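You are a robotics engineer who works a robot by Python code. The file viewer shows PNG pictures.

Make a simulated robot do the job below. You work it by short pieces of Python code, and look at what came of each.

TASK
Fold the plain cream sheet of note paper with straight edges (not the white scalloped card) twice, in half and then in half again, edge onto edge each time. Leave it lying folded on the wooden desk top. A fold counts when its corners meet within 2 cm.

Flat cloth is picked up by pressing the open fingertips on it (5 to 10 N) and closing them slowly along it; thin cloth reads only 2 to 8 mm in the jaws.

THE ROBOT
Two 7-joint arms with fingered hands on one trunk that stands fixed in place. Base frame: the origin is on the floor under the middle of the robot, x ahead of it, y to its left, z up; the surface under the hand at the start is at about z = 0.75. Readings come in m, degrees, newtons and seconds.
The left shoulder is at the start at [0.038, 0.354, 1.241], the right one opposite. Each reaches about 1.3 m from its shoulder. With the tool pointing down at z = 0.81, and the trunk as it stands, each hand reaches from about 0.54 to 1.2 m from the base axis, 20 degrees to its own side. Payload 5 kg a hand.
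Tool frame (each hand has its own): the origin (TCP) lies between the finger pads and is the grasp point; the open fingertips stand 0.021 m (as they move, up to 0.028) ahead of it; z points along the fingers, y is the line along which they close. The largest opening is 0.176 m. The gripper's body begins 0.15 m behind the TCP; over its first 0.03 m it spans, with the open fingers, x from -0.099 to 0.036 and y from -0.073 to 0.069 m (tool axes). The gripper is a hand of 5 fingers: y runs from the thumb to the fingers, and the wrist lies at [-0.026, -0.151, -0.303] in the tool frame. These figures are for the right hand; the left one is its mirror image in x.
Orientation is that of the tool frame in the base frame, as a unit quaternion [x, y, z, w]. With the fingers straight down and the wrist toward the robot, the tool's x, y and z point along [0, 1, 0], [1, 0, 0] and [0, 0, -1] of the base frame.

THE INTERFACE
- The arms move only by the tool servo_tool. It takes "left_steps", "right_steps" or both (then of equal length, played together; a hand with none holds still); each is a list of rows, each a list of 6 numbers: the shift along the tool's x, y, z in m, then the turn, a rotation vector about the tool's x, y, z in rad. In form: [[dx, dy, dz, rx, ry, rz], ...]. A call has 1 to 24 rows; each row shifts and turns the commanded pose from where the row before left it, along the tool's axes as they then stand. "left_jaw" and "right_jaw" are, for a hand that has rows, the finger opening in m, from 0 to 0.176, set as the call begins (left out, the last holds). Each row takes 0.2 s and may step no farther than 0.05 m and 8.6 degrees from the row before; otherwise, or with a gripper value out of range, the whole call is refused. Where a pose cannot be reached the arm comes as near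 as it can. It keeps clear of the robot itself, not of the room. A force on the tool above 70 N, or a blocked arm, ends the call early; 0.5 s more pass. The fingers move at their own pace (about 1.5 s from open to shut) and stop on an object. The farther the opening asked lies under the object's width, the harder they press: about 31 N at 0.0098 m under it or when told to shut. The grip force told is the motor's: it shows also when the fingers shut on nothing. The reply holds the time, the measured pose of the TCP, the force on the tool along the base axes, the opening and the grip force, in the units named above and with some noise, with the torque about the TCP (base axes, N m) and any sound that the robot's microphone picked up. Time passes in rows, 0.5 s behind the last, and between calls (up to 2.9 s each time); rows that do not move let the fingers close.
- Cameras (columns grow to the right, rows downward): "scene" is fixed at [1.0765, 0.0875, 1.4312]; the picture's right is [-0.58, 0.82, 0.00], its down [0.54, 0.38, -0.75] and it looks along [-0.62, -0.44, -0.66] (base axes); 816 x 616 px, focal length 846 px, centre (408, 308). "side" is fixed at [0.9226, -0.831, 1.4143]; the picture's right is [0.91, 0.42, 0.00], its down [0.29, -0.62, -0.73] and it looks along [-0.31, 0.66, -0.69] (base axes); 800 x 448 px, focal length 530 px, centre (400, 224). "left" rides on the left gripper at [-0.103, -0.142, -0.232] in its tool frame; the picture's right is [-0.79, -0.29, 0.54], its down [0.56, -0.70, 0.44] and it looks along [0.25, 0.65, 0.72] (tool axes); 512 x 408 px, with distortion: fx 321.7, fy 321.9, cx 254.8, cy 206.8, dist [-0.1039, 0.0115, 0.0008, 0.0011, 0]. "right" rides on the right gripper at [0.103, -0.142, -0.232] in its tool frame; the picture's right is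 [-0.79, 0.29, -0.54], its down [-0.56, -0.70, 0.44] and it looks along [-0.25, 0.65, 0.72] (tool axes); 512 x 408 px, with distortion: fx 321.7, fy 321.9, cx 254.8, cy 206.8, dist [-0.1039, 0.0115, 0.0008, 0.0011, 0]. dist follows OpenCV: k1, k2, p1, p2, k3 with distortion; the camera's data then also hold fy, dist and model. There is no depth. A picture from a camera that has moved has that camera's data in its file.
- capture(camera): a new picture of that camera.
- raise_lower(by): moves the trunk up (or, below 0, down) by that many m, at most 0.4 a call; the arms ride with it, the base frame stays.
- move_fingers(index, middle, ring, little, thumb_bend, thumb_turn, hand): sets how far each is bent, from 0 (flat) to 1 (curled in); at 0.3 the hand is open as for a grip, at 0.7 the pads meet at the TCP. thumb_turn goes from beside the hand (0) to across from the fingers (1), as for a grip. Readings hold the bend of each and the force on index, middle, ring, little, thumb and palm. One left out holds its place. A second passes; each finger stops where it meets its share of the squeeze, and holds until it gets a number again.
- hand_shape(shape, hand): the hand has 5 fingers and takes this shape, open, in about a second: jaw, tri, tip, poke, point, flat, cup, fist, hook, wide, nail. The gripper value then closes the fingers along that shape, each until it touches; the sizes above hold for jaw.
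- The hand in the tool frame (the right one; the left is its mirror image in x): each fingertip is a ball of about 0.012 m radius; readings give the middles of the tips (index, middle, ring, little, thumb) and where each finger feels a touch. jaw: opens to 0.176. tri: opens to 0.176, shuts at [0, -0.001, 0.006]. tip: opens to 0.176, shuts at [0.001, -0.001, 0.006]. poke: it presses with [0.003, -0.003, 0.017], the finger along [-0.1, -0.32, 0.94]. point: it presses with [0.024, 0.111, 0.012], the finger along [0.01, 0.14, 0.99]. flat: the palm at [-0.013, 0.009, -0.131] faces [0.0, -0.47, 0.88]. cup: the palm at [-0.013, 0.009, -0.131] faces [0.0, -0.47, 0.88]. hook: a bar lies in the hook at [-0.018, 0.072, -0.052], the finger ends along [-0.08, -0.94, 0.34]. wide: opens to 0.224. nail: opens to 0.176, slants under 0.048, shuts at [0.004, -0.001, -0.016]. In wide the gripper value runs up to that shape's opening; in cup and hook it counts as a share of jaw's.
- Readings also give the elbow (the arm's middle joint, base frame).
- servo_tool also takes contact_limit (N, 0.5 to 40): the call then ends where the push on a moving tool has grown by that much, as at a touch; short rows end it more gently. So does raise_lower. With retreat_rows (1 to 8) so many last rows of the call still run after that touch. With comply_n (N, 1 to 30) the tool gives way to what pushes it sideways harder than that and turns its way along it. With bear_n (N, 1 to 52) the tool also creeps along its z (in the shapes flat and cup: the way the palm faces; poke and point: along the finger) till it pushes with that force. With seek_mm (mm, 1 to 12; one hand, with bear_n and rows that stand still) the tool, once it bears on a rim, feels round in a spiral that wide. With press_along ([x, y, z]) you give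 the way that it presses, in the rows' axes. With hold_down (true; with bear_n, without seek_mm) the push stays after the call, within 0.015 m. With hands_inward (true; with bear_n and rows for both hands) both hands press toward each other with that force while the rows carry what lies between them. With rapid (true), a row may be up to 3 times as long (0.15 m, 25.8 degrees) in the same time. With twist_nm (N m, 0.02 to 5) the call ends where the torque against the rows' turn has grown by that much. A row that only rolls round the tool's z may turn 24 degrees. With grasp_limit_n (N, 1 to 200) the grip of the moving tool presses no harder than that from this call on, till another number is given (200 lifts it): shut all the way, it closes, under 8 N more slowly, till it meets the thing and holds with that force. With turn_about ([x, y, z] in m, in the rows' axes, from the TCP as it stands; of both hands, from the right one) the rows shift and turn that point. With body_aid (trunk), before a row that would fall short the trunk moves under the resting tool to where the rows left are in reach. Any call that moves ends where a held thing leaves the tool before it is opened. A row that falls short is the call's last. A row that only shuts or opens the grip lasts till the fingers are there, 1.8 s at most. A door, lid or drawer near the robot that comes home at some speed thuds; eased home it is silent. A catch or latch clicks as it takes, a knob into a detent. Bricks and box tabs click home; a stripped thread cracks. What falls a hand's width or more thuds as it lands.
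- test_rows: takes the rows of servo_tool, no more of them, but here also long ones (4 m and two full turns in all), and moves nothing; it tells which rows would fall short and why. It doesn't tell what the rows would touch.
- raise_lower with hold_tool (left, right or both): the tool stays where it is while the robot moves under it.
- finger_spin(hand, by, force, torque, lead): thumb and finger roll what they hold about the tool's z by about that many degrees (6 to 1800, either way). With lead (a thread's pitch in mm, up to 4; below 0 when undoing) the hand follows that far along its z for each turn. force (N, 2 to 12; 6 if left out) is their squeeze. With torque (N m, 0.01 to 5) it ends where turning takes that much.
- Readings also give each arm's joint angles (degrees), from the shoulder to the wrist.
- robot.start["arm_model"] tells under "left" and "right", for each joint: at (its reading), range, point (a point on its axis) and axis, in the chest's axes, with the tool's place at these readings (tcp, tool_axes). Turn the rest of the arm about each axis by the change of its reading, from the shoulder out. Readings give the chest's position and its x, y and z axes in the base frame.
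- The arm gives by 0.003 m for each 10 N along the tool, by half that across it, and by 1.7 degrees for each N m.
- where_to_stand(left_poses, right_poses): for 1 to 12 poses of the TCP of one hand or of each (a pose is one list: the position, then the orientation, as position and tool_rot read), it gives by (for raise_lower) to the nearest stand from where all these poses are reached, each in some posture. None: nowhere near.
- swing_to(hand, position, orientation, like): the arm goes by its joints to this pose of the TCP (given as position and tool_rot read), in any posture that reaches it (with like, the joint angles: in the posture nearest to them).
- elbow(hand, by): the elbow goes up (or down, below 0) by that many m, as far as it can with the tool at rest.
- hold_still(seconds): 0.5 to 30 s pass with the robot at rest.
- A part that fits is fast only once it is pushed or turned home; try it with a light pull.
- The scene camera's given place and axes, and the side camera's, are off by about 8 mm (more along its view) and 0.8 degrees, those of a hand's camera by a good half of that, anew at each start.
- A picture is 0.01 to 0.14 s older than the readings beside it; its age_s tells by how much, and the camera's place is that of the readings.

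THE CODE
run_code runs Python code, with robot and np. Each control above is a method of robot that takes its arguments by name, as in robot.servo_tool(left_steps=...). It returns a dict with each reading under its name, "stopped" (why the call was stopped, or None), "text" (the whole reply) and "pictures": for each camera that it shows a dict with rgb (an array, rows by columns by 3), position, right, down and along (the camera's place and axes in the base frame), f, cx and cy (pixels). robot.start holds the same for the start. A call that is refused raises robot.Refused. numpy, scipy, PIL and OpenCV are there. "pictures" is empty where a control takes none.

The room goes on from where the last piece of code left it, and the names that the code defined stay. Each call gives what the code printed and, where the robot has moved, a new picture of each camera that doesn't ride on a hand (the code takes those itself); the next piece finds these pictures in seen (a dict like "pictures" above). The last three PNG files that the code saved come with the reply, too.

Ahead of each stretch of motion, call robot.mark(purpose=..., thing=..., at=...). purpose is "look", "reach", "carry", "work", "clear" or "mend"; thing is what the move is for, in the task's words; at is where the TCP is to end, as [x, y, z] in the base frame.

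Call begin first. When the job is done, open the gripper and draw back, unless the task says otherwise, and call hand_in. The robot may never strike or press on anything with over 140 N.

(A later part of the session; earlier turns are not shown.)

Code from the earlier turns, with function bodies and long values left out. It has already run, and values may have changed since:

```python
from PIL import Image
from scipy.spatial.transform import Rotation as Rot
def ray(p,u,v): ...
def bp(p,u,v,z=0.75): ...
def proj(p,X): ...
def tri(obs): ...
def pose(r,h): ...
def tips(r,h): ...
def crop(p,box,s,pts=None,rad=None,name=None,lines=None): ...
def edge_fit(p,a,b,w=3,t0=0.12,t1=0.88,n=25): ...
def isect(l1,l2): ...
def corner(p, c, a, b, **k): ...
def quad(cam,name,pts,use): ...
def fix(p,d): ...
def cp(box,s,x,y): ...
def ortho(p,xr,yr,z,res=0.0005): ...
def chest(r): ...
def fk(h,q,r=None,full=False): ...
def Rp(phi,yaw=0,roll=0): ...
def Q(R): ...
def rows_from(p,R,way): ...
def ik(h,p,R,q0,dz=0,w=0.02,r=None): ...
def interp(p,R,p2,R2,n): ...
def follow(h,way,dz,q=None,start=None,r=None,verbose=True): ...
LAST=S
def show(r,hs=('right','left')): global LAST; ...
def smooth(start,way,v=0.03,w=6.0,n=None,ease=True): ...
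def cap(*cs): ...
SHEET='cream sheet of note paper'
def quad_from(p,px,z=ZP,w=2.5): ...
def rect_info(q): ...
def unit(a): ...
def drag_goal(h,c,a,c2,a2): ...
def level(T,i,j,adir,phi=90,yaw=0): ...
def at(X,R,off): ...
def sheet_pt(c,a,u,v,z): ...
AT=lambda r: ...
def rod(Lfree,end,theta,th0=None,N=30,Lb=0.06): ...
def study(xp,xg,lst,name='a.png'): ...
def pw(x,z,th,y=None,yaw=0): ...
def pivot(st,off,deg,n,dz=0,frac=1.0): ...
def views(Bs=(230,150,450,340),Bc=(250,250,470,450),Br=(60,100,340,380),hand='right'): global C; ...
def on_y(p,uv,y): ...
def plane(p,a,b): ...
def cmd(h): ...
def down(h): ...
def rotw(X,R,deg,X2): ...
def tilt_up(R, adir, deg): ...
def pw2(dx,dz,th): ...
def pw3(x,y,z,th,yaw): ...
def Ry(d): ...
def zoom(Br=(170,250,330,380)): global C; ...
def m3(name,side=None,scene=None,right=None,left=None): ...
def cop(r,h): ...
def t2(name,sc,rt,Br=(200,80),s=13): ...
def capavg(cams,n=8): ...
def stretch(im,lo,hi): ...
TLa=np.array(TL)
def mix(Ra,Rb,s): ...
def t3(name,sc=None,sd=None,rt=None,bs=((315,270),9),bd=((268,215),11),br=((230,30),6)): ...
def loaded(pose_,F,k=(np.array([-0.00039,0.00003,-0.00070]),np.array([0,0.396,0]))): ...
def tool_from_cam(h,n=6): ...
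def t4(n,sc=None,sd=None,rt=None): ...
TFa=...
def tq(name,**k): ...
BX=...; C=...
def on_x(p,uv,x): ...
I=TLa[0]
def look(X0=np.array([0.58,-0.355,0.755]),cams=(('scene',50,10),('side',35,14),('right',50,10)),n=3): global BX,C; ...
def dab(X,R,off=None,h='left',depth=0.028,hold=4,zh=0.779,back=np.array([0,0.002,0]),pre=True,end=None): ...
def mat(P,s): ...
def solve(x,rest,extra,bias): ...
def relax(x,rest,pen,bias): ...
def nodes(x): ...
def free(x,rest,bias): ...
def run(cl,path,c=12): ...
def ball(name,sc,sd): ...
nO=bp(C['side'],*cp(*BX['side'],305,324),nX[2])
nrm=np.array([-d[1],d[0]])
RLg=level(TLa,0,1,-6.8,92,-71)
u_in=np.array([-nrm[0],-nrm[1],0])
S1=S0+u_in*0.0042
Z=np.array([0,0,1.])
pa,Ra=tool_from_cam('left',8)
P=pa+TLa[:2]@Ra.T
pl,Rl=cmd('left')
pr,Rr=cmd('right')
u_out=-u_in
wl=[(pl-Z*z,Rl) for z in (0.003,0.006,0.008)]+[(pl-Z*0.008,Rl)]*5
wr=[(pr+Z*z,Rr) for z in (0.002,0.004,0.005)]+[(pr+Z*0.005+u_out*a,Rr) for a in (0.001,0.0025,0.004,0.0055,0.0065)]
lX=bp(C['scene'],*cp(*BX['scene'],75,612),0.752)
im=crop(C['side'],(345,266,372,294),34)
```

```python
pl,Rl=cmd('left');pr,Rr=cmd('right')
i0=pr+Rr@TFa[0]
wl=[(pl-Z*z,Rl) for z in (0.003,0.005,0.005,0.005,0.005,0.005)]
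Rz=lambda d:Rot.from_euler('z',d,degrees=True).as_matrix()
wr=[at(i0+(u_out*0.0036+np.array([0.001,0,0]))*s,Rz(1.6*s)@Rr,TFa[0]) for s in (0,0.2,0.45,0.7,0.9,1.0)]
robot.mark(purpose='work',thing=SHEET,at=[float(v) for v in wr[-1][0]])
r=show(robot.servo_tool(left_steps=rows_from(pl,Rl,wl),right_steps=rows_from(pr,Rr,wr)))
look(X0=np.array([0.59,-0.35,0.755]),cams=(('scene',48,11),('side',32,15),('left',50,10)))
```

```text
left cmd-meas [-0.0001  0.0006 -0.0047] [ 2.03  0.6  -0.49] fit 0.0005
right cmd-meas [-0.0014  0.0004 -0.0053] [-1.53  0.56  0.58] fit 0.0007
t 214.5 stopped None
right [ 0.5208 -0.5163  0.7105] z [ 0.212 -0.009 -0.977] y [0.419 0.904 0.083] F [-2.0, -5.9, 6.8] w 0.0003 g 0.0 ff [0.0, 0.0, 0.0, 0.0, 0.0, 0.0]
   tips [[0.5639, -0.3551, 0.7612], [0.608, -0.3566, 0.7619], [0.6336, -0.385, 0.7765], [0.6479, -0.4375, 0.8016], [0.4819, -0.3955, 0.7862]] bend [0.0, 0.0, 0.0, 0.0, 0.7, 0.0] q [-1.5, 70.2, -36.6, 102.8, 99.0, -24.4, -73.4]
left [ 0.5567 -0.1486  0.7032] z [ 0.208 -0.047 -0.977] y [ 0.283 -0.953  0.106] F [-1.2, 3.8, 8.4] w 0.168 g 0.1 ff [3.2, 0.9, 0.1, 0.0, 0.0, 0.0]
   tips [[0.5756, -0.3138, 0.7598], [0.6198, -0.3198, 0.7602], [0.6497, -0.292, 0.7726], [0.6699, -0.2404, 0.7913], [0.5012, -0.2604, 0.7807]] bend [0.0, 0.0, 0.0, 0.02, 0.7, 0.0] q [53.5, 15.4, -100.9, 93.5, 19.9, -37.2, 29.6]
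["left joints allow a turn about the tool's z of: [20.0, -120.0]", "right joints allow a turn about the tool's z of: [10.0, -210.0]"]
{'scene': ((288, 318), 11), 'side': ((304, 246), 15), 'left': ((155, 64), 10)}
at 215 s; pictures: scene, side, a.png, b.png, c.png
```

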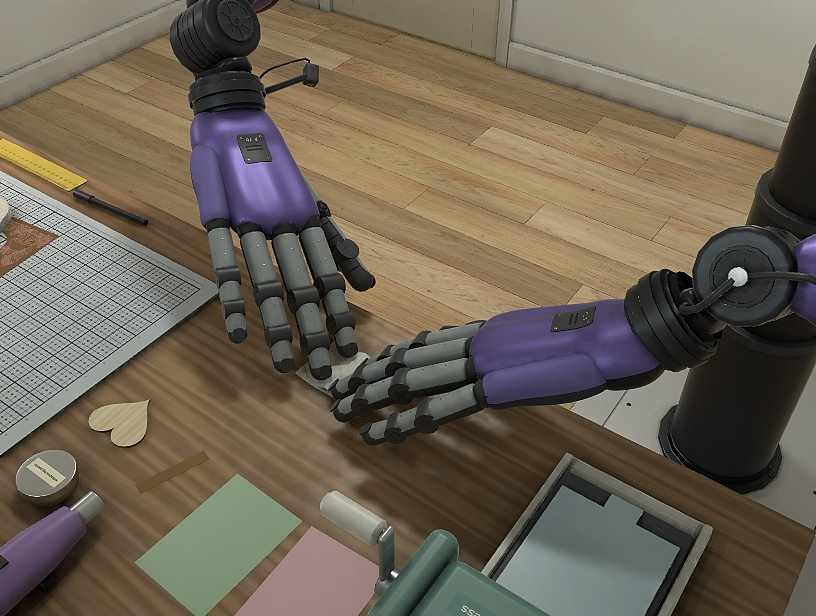

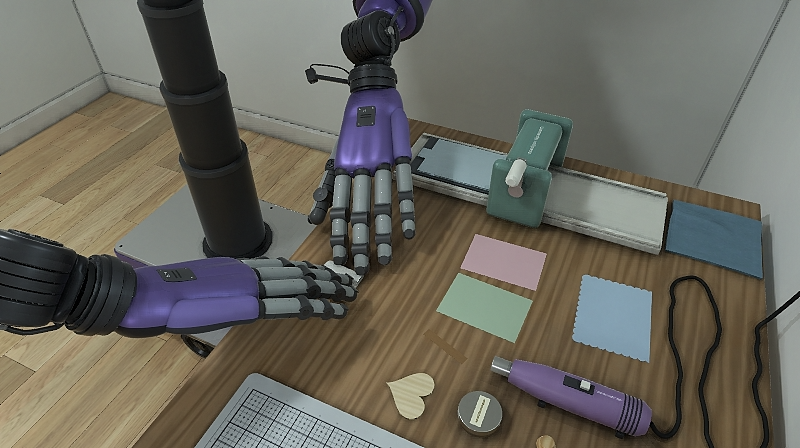

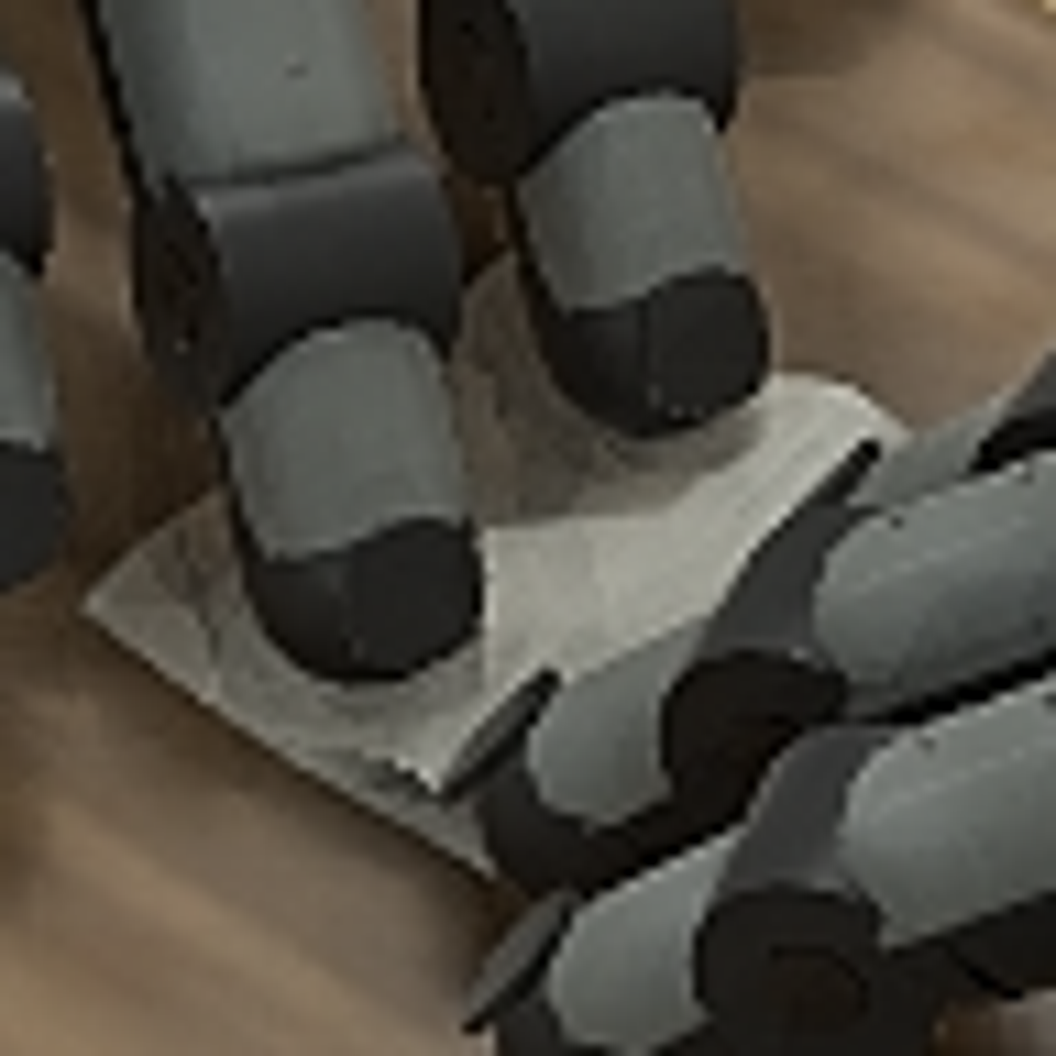

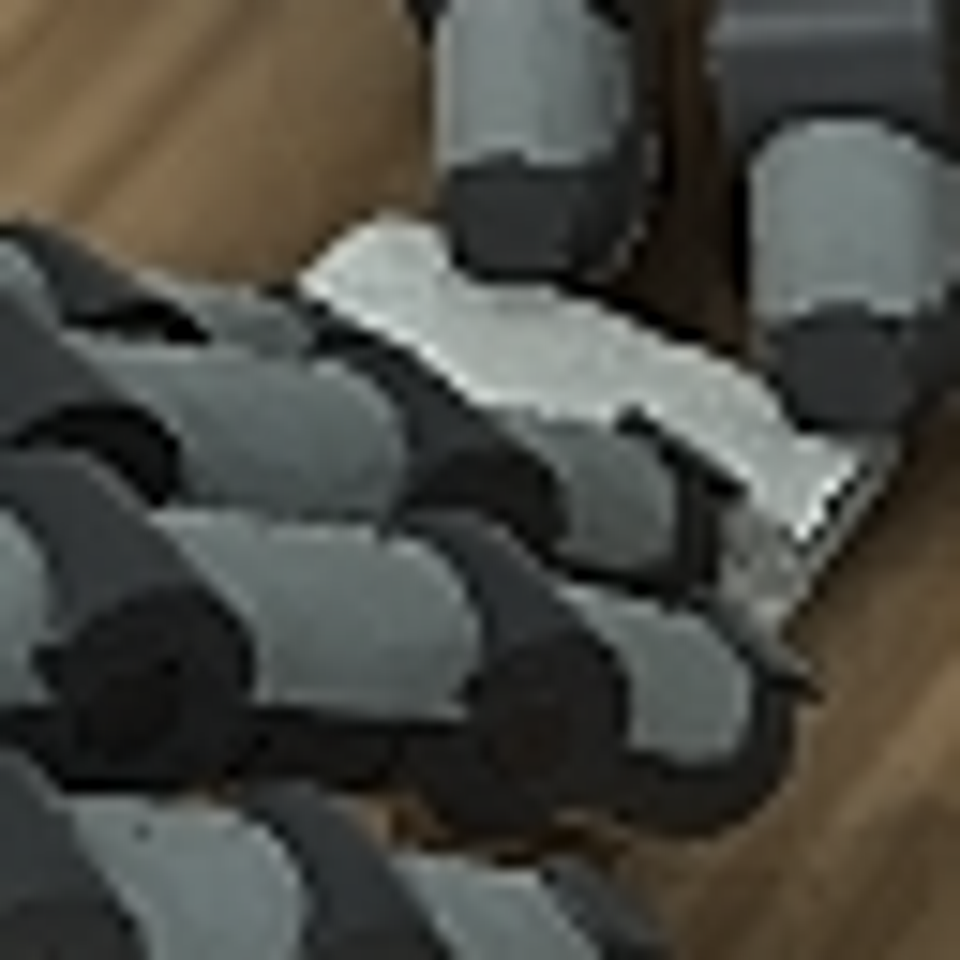

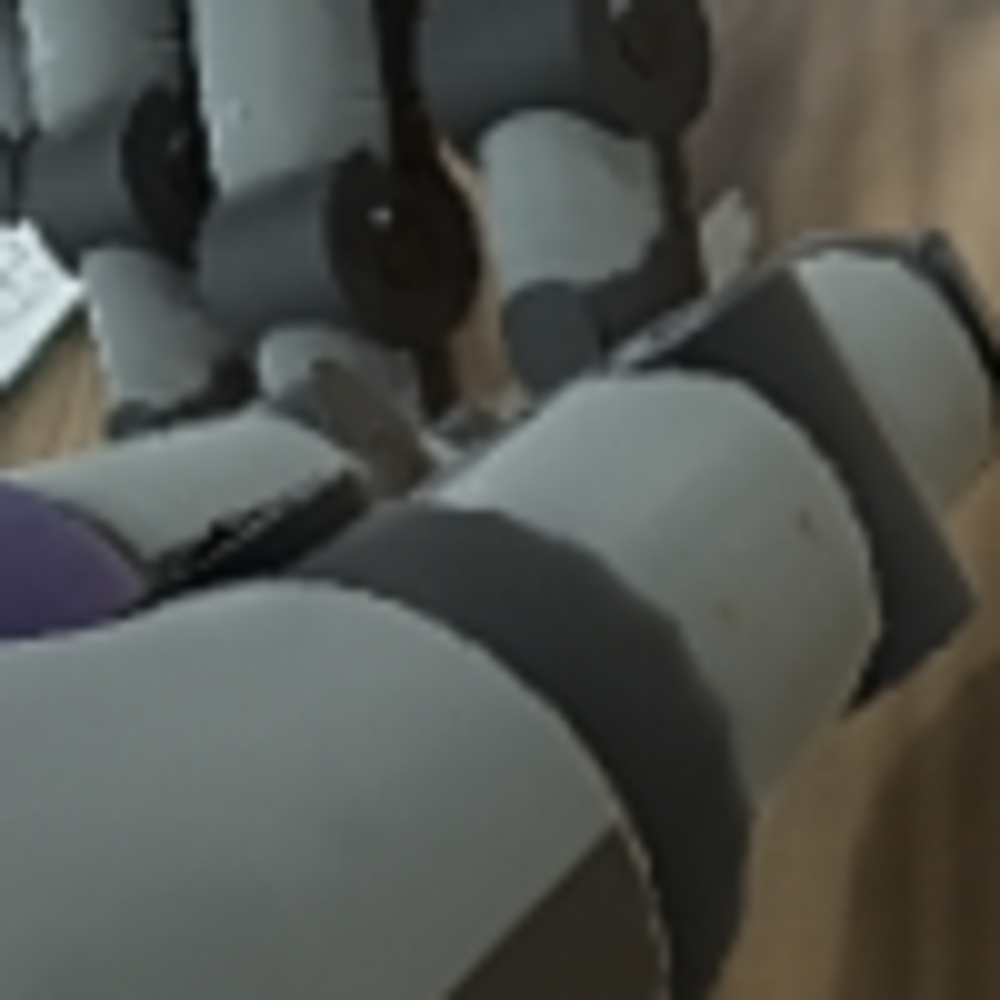

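```python
import inspect
look(np.array([0.595,-0.352,0.755]),cams=(('scene',55,9),('side',35,14),('right',60,8)),n=6)
show(LAST)
```

```text
{'scene': ((277, 313), 9), 'side': ((303, 245), 14), 'right': ((255, 77), 8)}
t 214.5 stopped None
right [ 0.5208 -0.5163  0.7105] z [ 0.212 -0.009 -0.977] y [0.419 0.904 0.083] F [-2.0, -5.9, 6.8] w 0.0003 g 0.0 ff [0.0, 0.0, 0.0, 0.0, 0.0, 0.0]
   tips [[0.5639, -0.3551, 0.7612], [0.608, -0.3566, 0.7619], [0.6336, -0.385, 0.7765], [0.6479, -0.4375, 0.8016], [0.4819, -0.3955, 0.7862]] bend [0.0, 0.0, 0.0, 0.0, 0.7, 0.0] q [-1.5, 70.2, -36.6, 102.8, 99.0, -24.4, -73.4]
left [ 0.5567 -0.1486  0.7032] z [ 0.208 -0.047 -0.977] y [ 0.283 -0.953  0.106] F [-1.2, 3.8, 8.4] w 0.168 g 0.1 ff [3.2, 0.9, 0.1, 0.0, 0.0, 0.0]
   tips [[0.5756, -0.3138, 0.7598], [0.6198, -0.3198, 0.7602], [0.6497, -0.292, 0.7726], [0.6699, -0.2404, 0.7913], [0.5012, -0.2604, 0.7807]] bend [0.0, 0.0, 0.0, 0.02, 0.7, 0.0] q [53.5, 15.4, -100.9, 93.5, 19.9, -37.2, 29.6]
["left joints allow a turn about the tool's z of: [20.0, -120.0]", "right joints allow a turn about the tool's z of: [10.0, -210.0]"]
at 215 s; pictures: a.png, b.png, c.png
```

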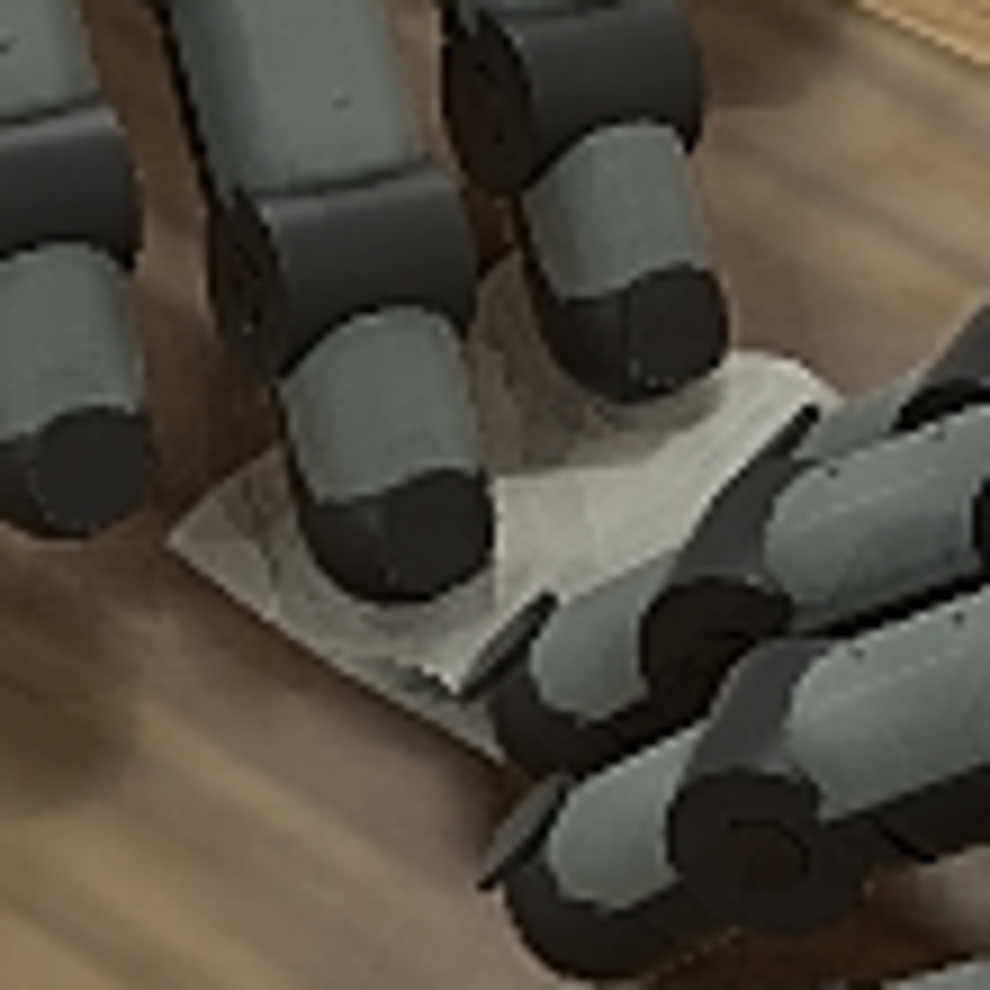

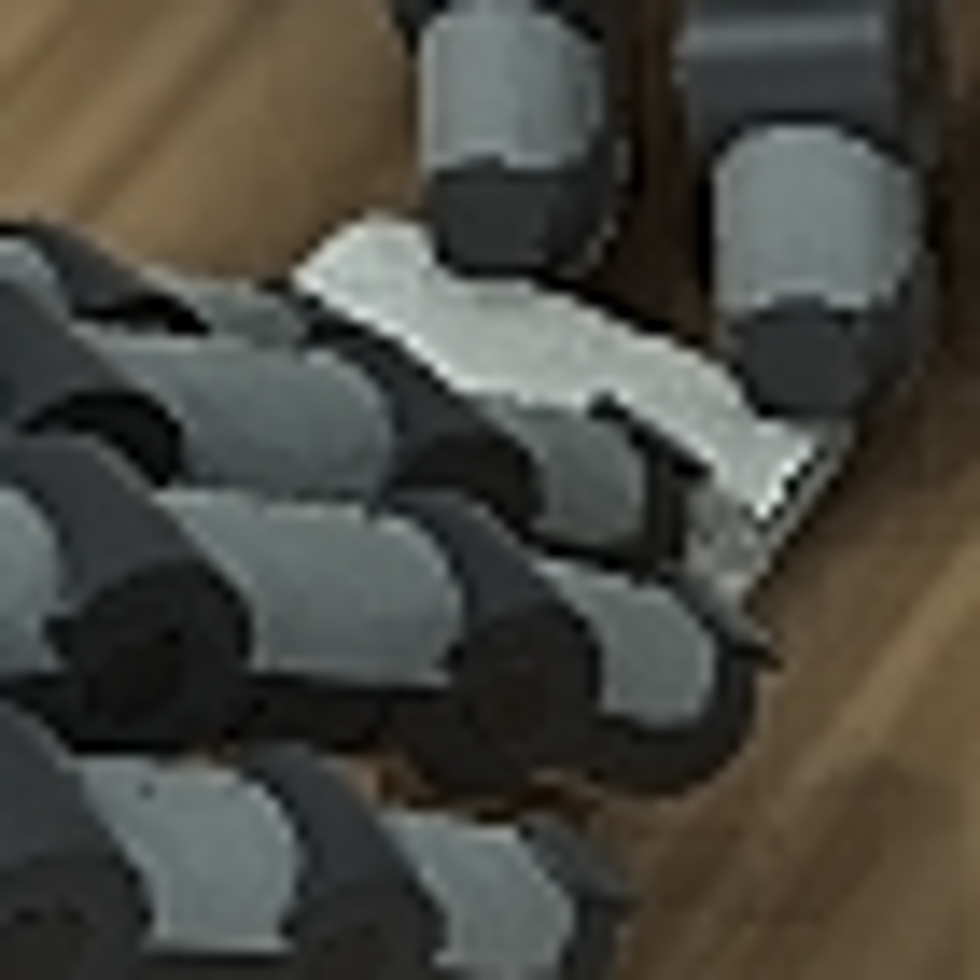

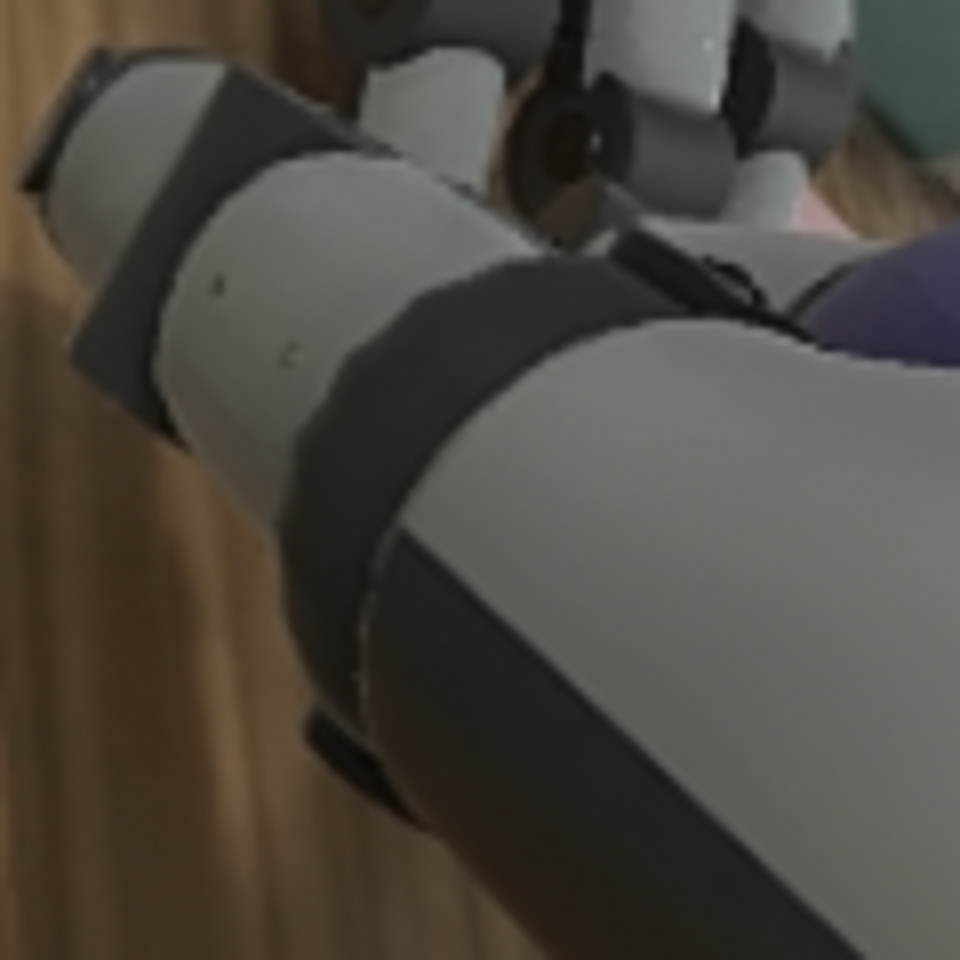

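```python
tq('peak c1side',scene=(460,694),side=(762,518))
tq('peak open',scene=(775,358),side=(370,218))
for nm,uv,z in (('lower end',(168,543),0.7505),('flap end',(277,592),0.752),('flap end2',(272,585),0.752),('lower edge vis',(500,762),0.7505)):
    print(nm,bp(C['scene'],*cp(*BX['scene'],*uv),z).round(4))
print(bp(C['side'],*cp(*BX['side'],293,275),0.751).round(4),bp(C['side'],*cp(*BX['side'],735,600),0.751).round(4))
```

```text
peak c1side [ 0.6204 -0.3391  0.7508] [0.0006 0.0006]
peak open [ 0.5659 -0.3314  0.7695] [0.0001 0.0001]
lower end [ 0.621  -0.385   0.7505]
flap end [ 0.6205 -0.3675  0.752 ]
flap end2 [ 0.62   -0.3688  0.752 ]
lower edge vis [ 0.6253 -0.3283  0.7505]
[ 0.5519 -0.3291  0.751 ] [ 0.6242 -0.3518  0.751 ]
at 215 s; pictures: none, as the robot has not moved
```

```python
for x in (0.621,0.623,0.625,0.627):
    print(x,'scene',on_x(C['scene'],cp(*BX['scene'],460,694),x).round(4),'side',on_x(C['side'],cp(*BX['side'],762,518),x).round(4),'side2',on_x(C['side'],cp(*BX['side'],815,440),x).round(4))
for x in (0.552,0.555,0.558):
    print(x,'scene',on_x(C['scene'],cp(*BX['scene'],790,360),x).round(4),on_x(C['scene'],cp(*BX['scene'],740,352),x).round(4),'side',on_x(C['side'],cp(*BX['side'],370,218),x).round(4),on_x(C['side'],cp(*BX['side'],293,275),x).round(4))
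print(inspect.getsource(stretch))
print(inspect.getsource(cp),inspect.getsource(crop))
C=capavg(['scene','side','left'],10)
from PIL import Image
def st(c,box,s,name,lo=None,hi=None):
    im=C[c]['rgb'][box[1]:box[3],box[0]:box[2]].astype(float)
    lo=np.percentile(im,1) if lo is None else lo; hi=np.percentile(im,99.5) if hi is None else hi
    im=np.clip((im-lo)/(hi-lo),0,1)*255
    Image.fromarray(im.astype(np.uint8)).resize((im.shape[1]*s,im.shape[0]*s),Image.BICUBIC).save(name)
st('scene',(290,355,350,405),16,'a.png')
st('side',(340,262,375,297),26,'b.png')
Image.fromarray(C['left']['rgb']).resize((1024,816)).save('c.png')
```

```text
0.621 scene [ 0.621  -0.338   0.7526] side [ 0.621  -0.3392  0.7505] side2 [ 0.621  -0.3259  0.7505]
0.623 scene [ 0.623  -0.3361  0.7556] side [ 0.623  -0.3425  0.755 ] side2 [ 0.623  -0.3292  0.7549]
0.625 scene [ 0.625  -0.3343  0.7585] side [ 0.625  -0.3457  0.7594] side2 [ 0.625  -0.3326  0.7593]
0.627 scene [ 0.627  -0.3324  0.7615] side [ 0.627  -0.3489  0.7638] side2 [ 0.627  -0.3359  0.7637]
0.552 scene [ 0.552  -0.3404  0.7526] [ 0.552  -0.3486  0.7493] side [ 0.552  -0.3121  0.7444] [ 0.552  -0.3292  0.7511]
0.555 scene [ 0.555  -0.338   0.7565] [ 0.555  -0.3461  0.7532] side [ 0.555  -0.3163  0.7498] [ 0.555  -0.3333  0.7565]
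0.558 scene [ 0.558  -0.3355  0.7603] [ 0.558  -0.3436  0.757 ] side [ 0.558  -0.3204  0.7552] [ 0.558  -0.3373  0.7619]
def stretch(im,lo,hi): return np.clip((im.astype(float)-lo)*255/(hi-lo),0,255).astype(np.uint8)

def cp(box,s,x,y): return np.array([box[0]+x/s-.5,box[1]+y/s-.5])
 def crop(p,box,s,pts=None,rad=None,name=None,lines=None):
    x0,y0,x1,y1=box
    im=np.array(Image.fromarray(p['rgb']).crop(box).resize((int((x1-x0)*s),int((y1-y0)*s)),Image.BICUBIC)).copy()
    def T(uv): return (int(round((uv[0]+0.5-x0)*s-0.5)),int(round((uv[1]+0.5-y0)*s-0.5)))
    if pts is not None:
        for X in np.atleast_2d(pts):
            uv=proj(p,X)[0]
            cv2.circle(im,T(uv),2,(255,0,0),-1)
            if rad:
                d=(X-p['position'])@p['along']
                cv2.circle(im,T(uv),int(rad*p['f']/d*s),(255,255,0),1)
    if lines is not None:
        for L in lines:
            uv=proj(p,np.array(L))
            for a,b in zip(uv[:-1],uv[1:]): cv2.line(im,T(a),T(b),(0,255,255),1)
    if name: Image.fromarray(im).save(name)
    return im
at 215 s; pictures: a.png, b.png, c.png
```

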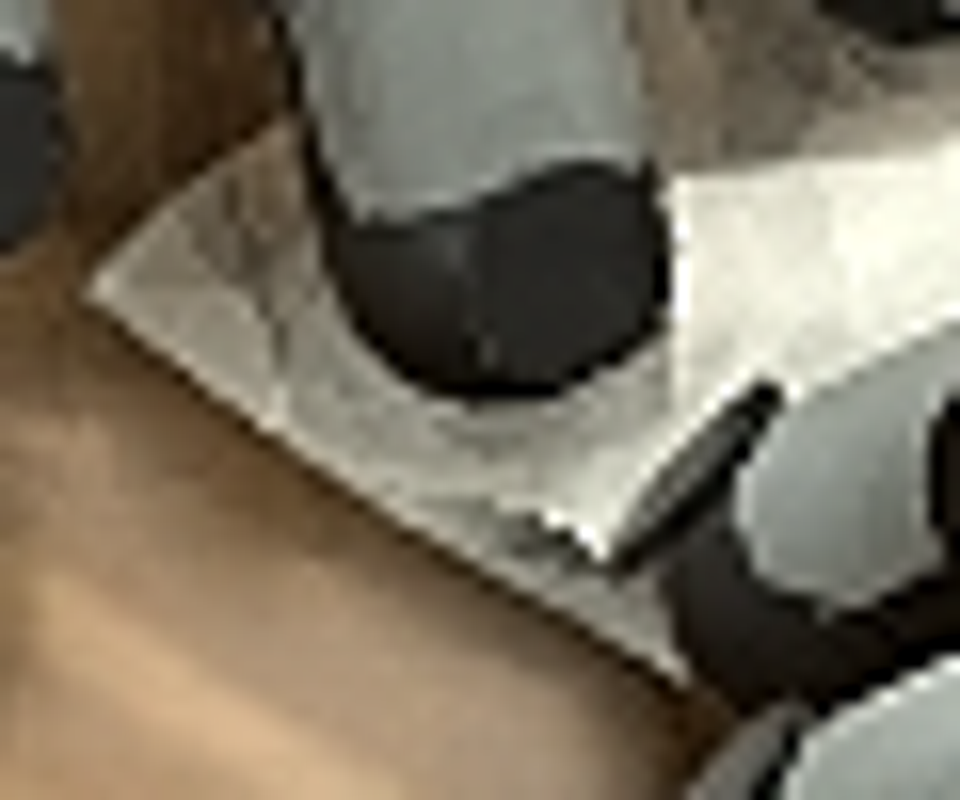

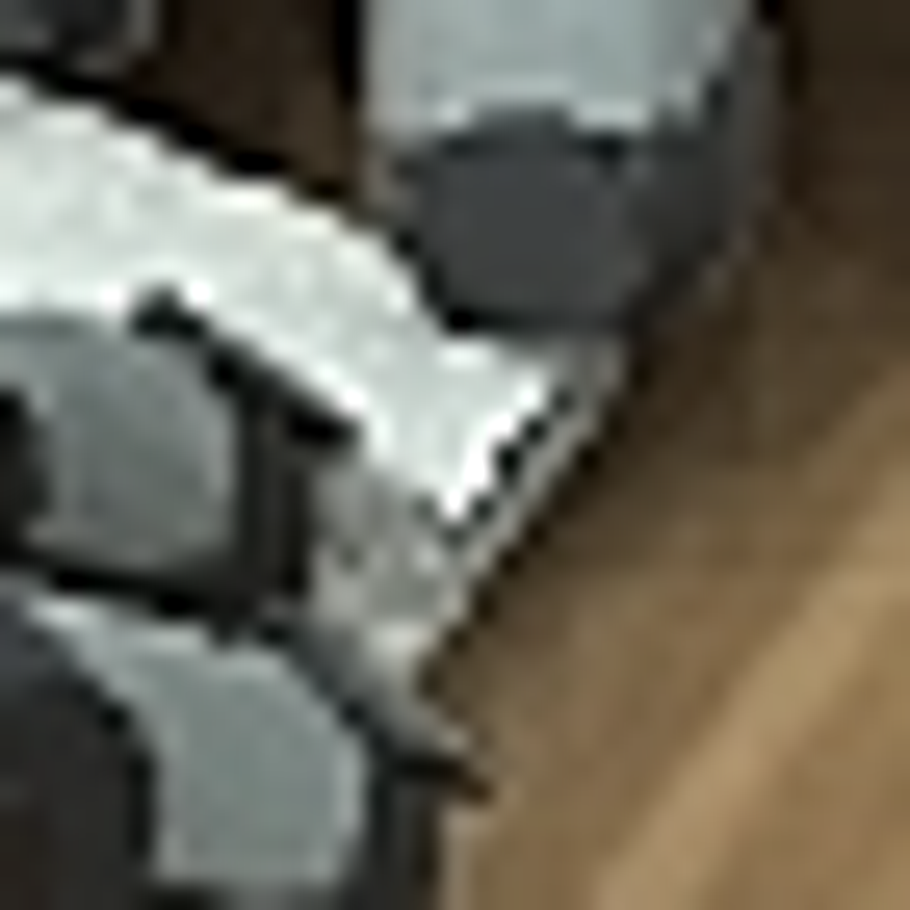

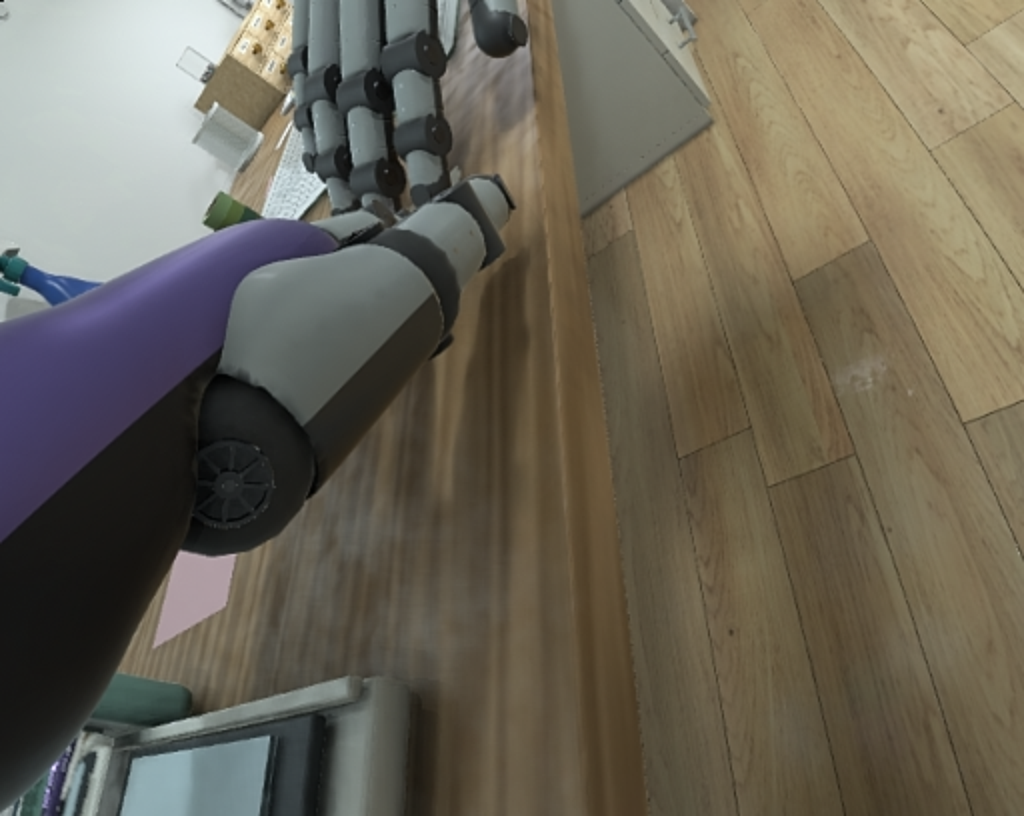

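```python
robot.mark(purpose='clear',thing=SHEET,at=[0.507,-0.615,0.757])
p,R=cmd('right')
Mw=p+R@TFa[1]
print(Mw)
way=[(p+np.array([0,-0.0012,0.002]),R),(p+np.array([0,-0.002,0.008]),R),(p+np.array([0,-0.003,0.018]),R)]
end=at([0.594,-0.455,0.808],R,TFa[1])
way2=smooth(way[-1],[(p+np.array([-0.001,-0.014,0.040]),R),end],v=0.025)
rows=rows_from(p,R,way+way2)
print(len(rows),end[0])
print(robot.test_rows(right_steps=rows)['text'][:300])
r=robot.servo_tool(right_steps=rows);show(r)
look(np.array([0.59,-0.355,0.757]),cams=(('scene',55,9),('side',35,14),('right',60,8)),n=6)
```

```text
right cmd-meas [-0.0007 -0.0006 -0.0034] [-2.    0.99  0.49] fit 0.0015
[ 0.6068 -0.3547  0.7528]
9 [ 0.5074 -0.6173  0.7624]
every row is in reach
right fingertips at the last pose, as now bent (base frame): [[0.55, -0.454, 0.807], [0.594, -0.455, 0.807], [0.62, -0.484, 0.822], [0.635, -0.534, 0.849], [0.469, -0.494, 0.835]]
t 216.8 stopped None
right [ 0.5073 -0.6164  0.7617] z [ 0.196 -0.034 -0.98 ] y [0.41  0.911 0.05 ] F [0.2, 0.6, -2.1] w 0.0003 g 0.0 ff [0.0, 0.1, 0.0, 0.0, 0.1, 0.0]
   tips [[0.5487, -0.4537, 0.8084], [0.5931, -0.4543, 0.8081], [0.6194, -0.4839, 0.8225], [0.6349, -0.5336, 0.8484], [0.4687, -0.4944, 0.8333]] bend [0.0, 0.0, 0.0, 0.0, 0.7, 0.0] q [-11.1, 80.2, -26.9, 101.3, 120.3, -27.4, -90.5]
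left [ 0.5565 -0.1497  0.7041] z [ 0.206 -0.046 -0.977] y [ 0.282 -0.954  0.104] F [-0.1, 1.7, 7.7] w 0.0 g 0.1 ff [4.8, 2.2, 0.1, 0.0, 0.1, 0.0]
   tips [[0.5765, -0.3144, 0.7604], [0.6172, -0.3199, 0.7614], [0.6494, -0.2934, 0.7731], [0.6698, -0.2418, 0.7918], [0.501, -0.2616, 0.7815]] bend [0.0, 0.0, 0.0, 0.02, 0.7, 0.0] q [53.8, 15.2, -101.1, 93.4, 20.3, -37.1, 29.4]
["right joints allow a turn about the tool's z of: [20.0, -160.0]"]
{'scene': ((278, 308), 9), 'side': ((300, 244), 14), 'right': ((225, 43), 8)}
at 217 s; pictures: scene, side, a.png, b.png, c.png
```

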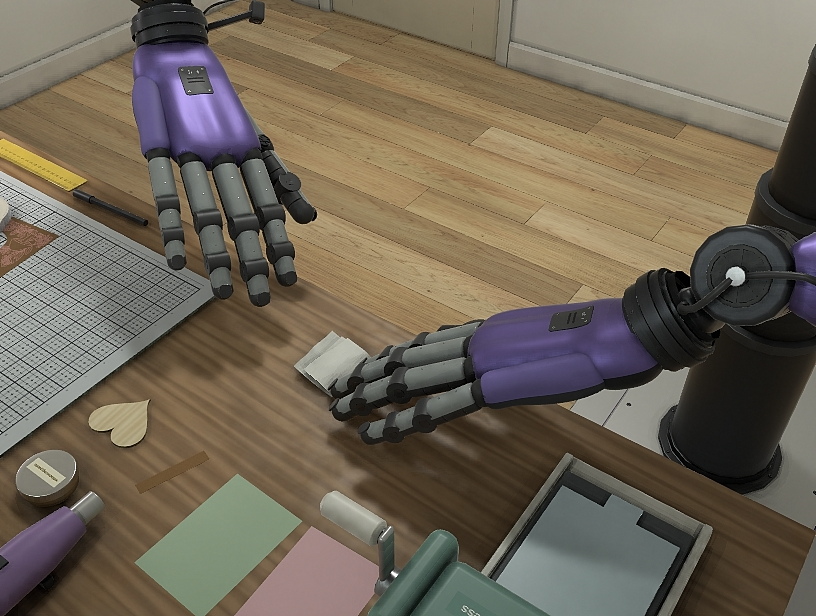

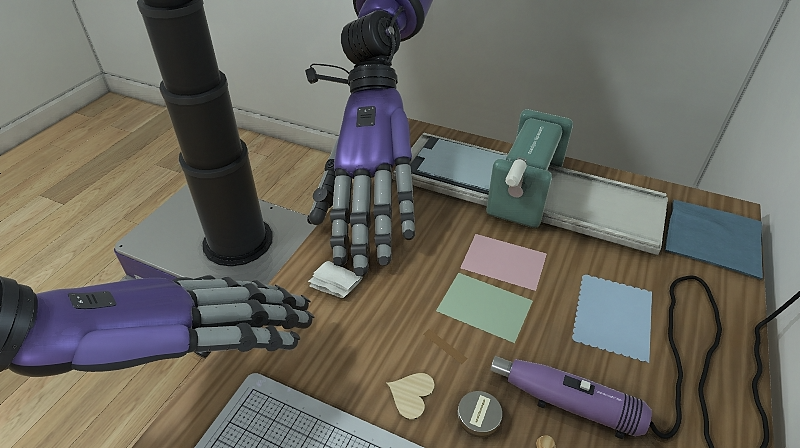

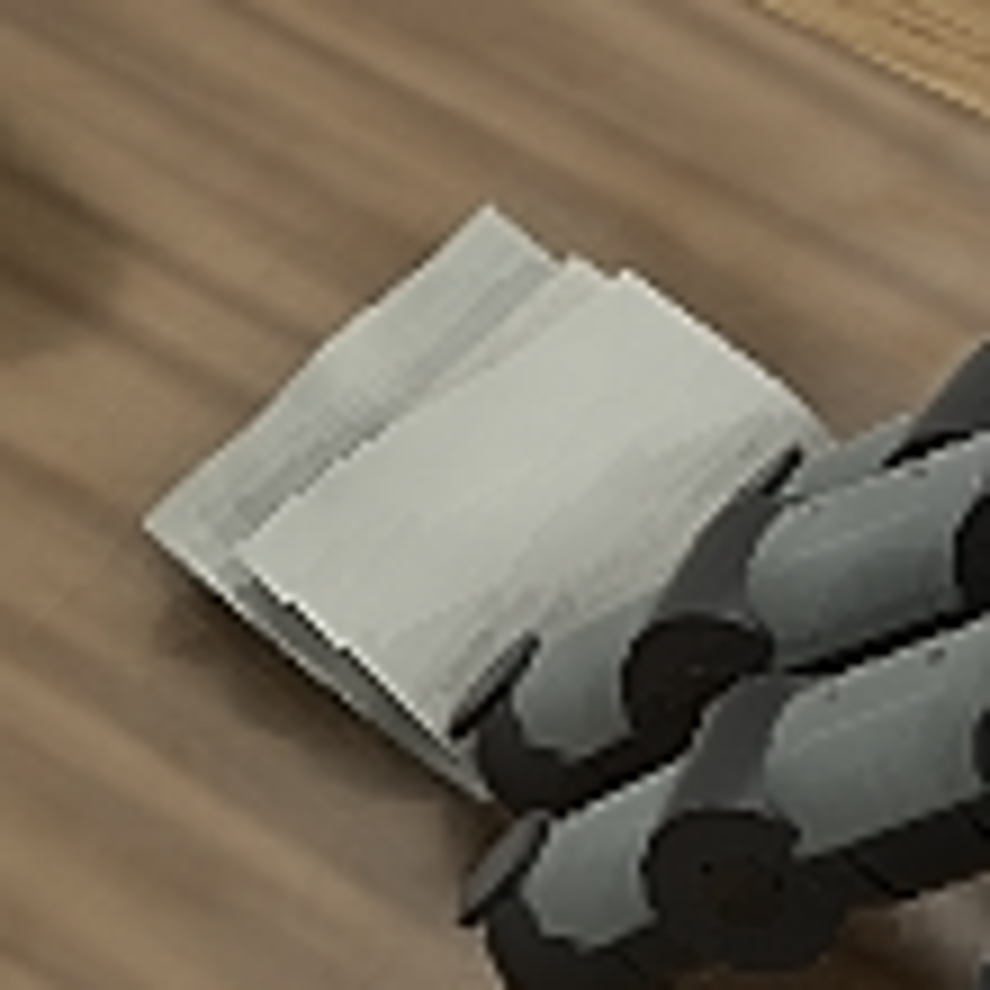

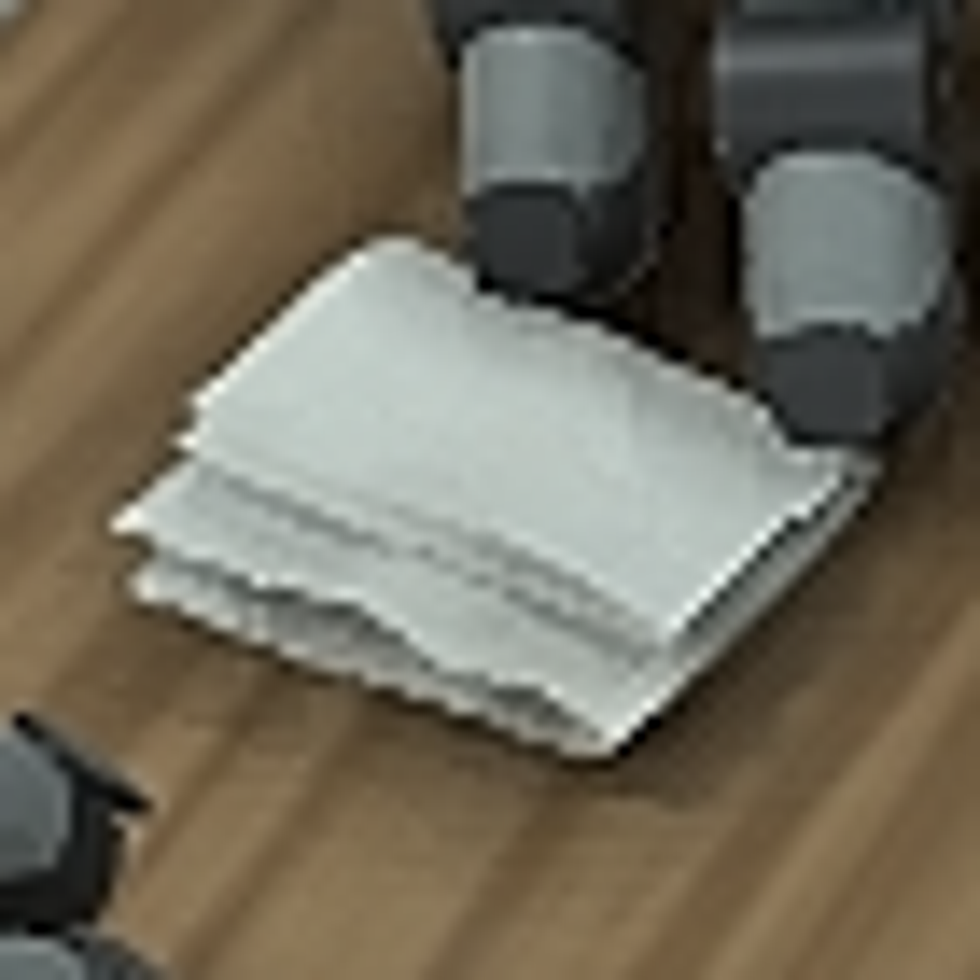

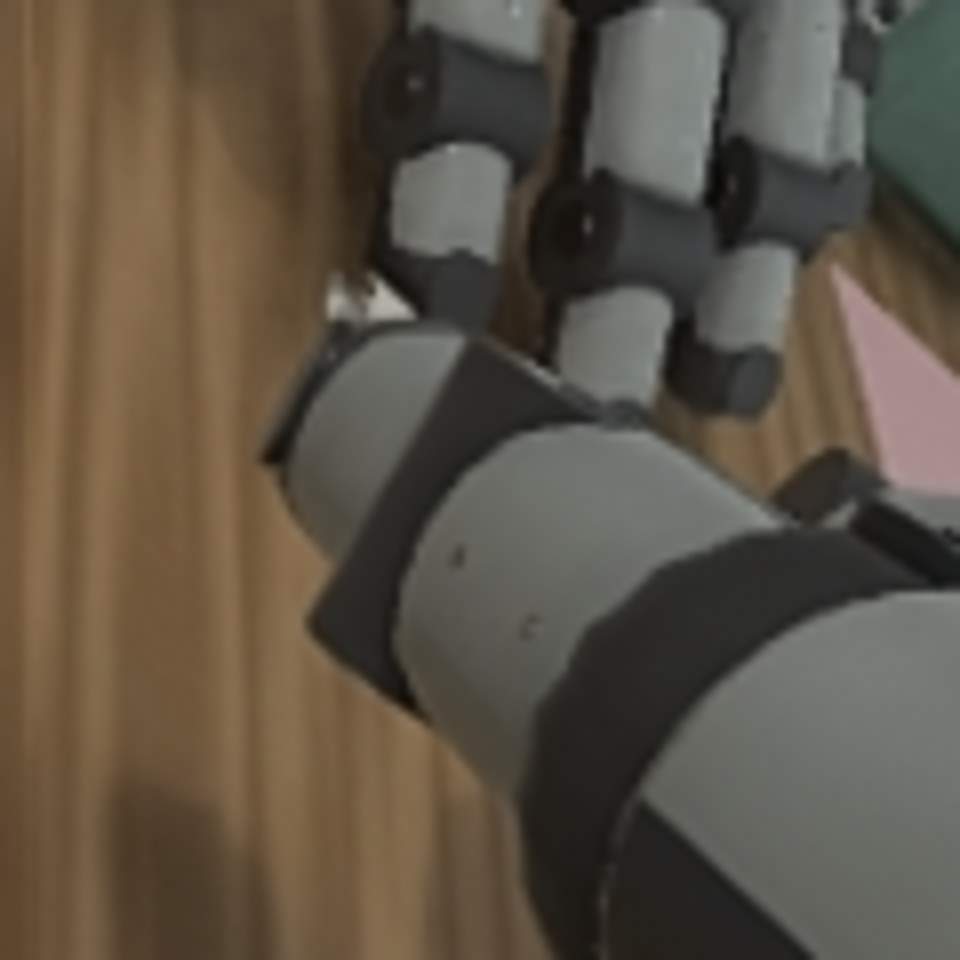

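```python
eL=tq('lower crease1 end',scene=(143,523),side=(606,752))
eF=tq('flap crease1 end',scene=(232,550),side=(672,636))
c2=tq('c2',scene=(490,203),side=(110,524))
c3=tq('c3',scene=(572,255),side=(172,443))
c4=tq('c4',scene=(626,270),side=(190,406))
for x in (0.550,0.553,0.556):print(on_x(C['side'],cp(*BX['side'],130,592),x).round(4))
n=np.linalg.norm
print(n(eL-eF),n(c2-c3),n(c2-c4))
```

```text
lower crease1 end [ 0.6216 -0.3855  0.7625] [0.0002 0.0002]
flap crease1 end [ 0.6219 -0.3707  0.7667] [0. 0.]
c2 [ 0.5564 -0.3834  0.7676] [0. 0.]
c3 [ 0.5564 -0.3696  0.7667] [0.0005 0.0005]
c4 [ 0.5543 -0.363   0.7657] [0.0001 0.0001]
[ 0.55   -0.3744  0.7428]
[ 0.553  -0.3781  0.7482]
[ 0.556  -0.3817  0.7536]
0.015465752124538715 0.013807820458670714 0.020660740971310262
at 217 s; pictures: none, as the robot has not moved
```

```python
robot.mark(purpose='clear',thing=SHEET,at=[0.56,-0.115,0.732])
p,R=cmd('left')
Iw=p+R@TLa[0];print(Iw)
way=[(p+np.array([0,0.0008,0.002]),R),(p+np.array([0,0.002,0.005]),R),(p+np.array([0,0.005,0.010]),R)]
end=at([0.578,-0.275,0.790],R,TLa[0])
way2=smooth(way[-1],[end],v=0.015)
rows=rows_from(p,R,way+way2)
print(len(rows),end[0])
print(robot.test_rows(left_steps=rows)['text'][:300])
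r=robot.servo_tool(left_steps=rows);show(r)
look(np.array([0.59,-0.355,0.757]),cams=(('scene',50,10),('side',35,14),('left',60,8)),n=8)
```

```text
left cmd-meas [-0.0005  0.0027 -0.0052] [ 2.99  0.3  -0.32] fit 0.001
[ 0.5747 -0.3141  0.7455]
7 [ 0.5592 -0.1079  0.7434]
every row is in reach
left fingertips at the last pose, as now bent (base frame): [[0.578, -0.276, 0.79], [0.62, -0.281, 0.791], [0.651, -0.256, 0.804], [0.672, -0.205, 0.825], [0.503, -0.223, 0.815]]
t 218.7 stopped None
right [ 0.507  -0.6168  0.7645] z [ 0.191 -0.042 -0.981] y [0.412 0.91  0.042] F [0.2, 0.1, 0.1] w 0.0003 g 0.2 ff [0.1, 0.1, 0.0, 0.0, 0.0, 0.0]
   tips [[0.5501, -0.4527, 0.8096], [0.5935, -0.4546, 0.8093], [0.6198, -0.4842, 0.8238], [0.6353, -0.5338, 0.85], [0.4691, -0.4948, 0.8368]] bend [0.0, 0.0, 0.0, 0.0, 0.7, 0.0] q [-10.8, 80.7, -27.4, 101.9, 119.3, -27.0, -89.1]
left [ 0.5575 -0.1063  0.7439] z [ 0.2   -0.003 -0.98 ] y [ 0.28  -0.958  0.06 ] F [0.0, 1.3, -1.3] w 0.0 g 0.1 ff [0.1, 0.0, 0.0, 0.0, 0.0, 0.0]
   tips [[0.5775, -0.2734, 0.7928], [0.621, -0.2783, 0.7917], [0.6506, -0.253, 0.8059], [0.6711, -0.2024, 0.8267], [0.5023, -0.2214, 0.8167]] bend [0.0, 0.0, 0.0, 0.02, 0.7, 0.0] q [58.6, 19.4, -102.2, 100.4, 25.0, -41.0, 28.6]
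["left joints allow a turn about the tool's z of: [20.0, -140.0]"]
{'scene': ((283, 313), 10), 'side': ((300, 244), 14), 'left': ((163, 43), 8)}
at 219 s; pictures: scene, side, a.png, b.png, c.png
```

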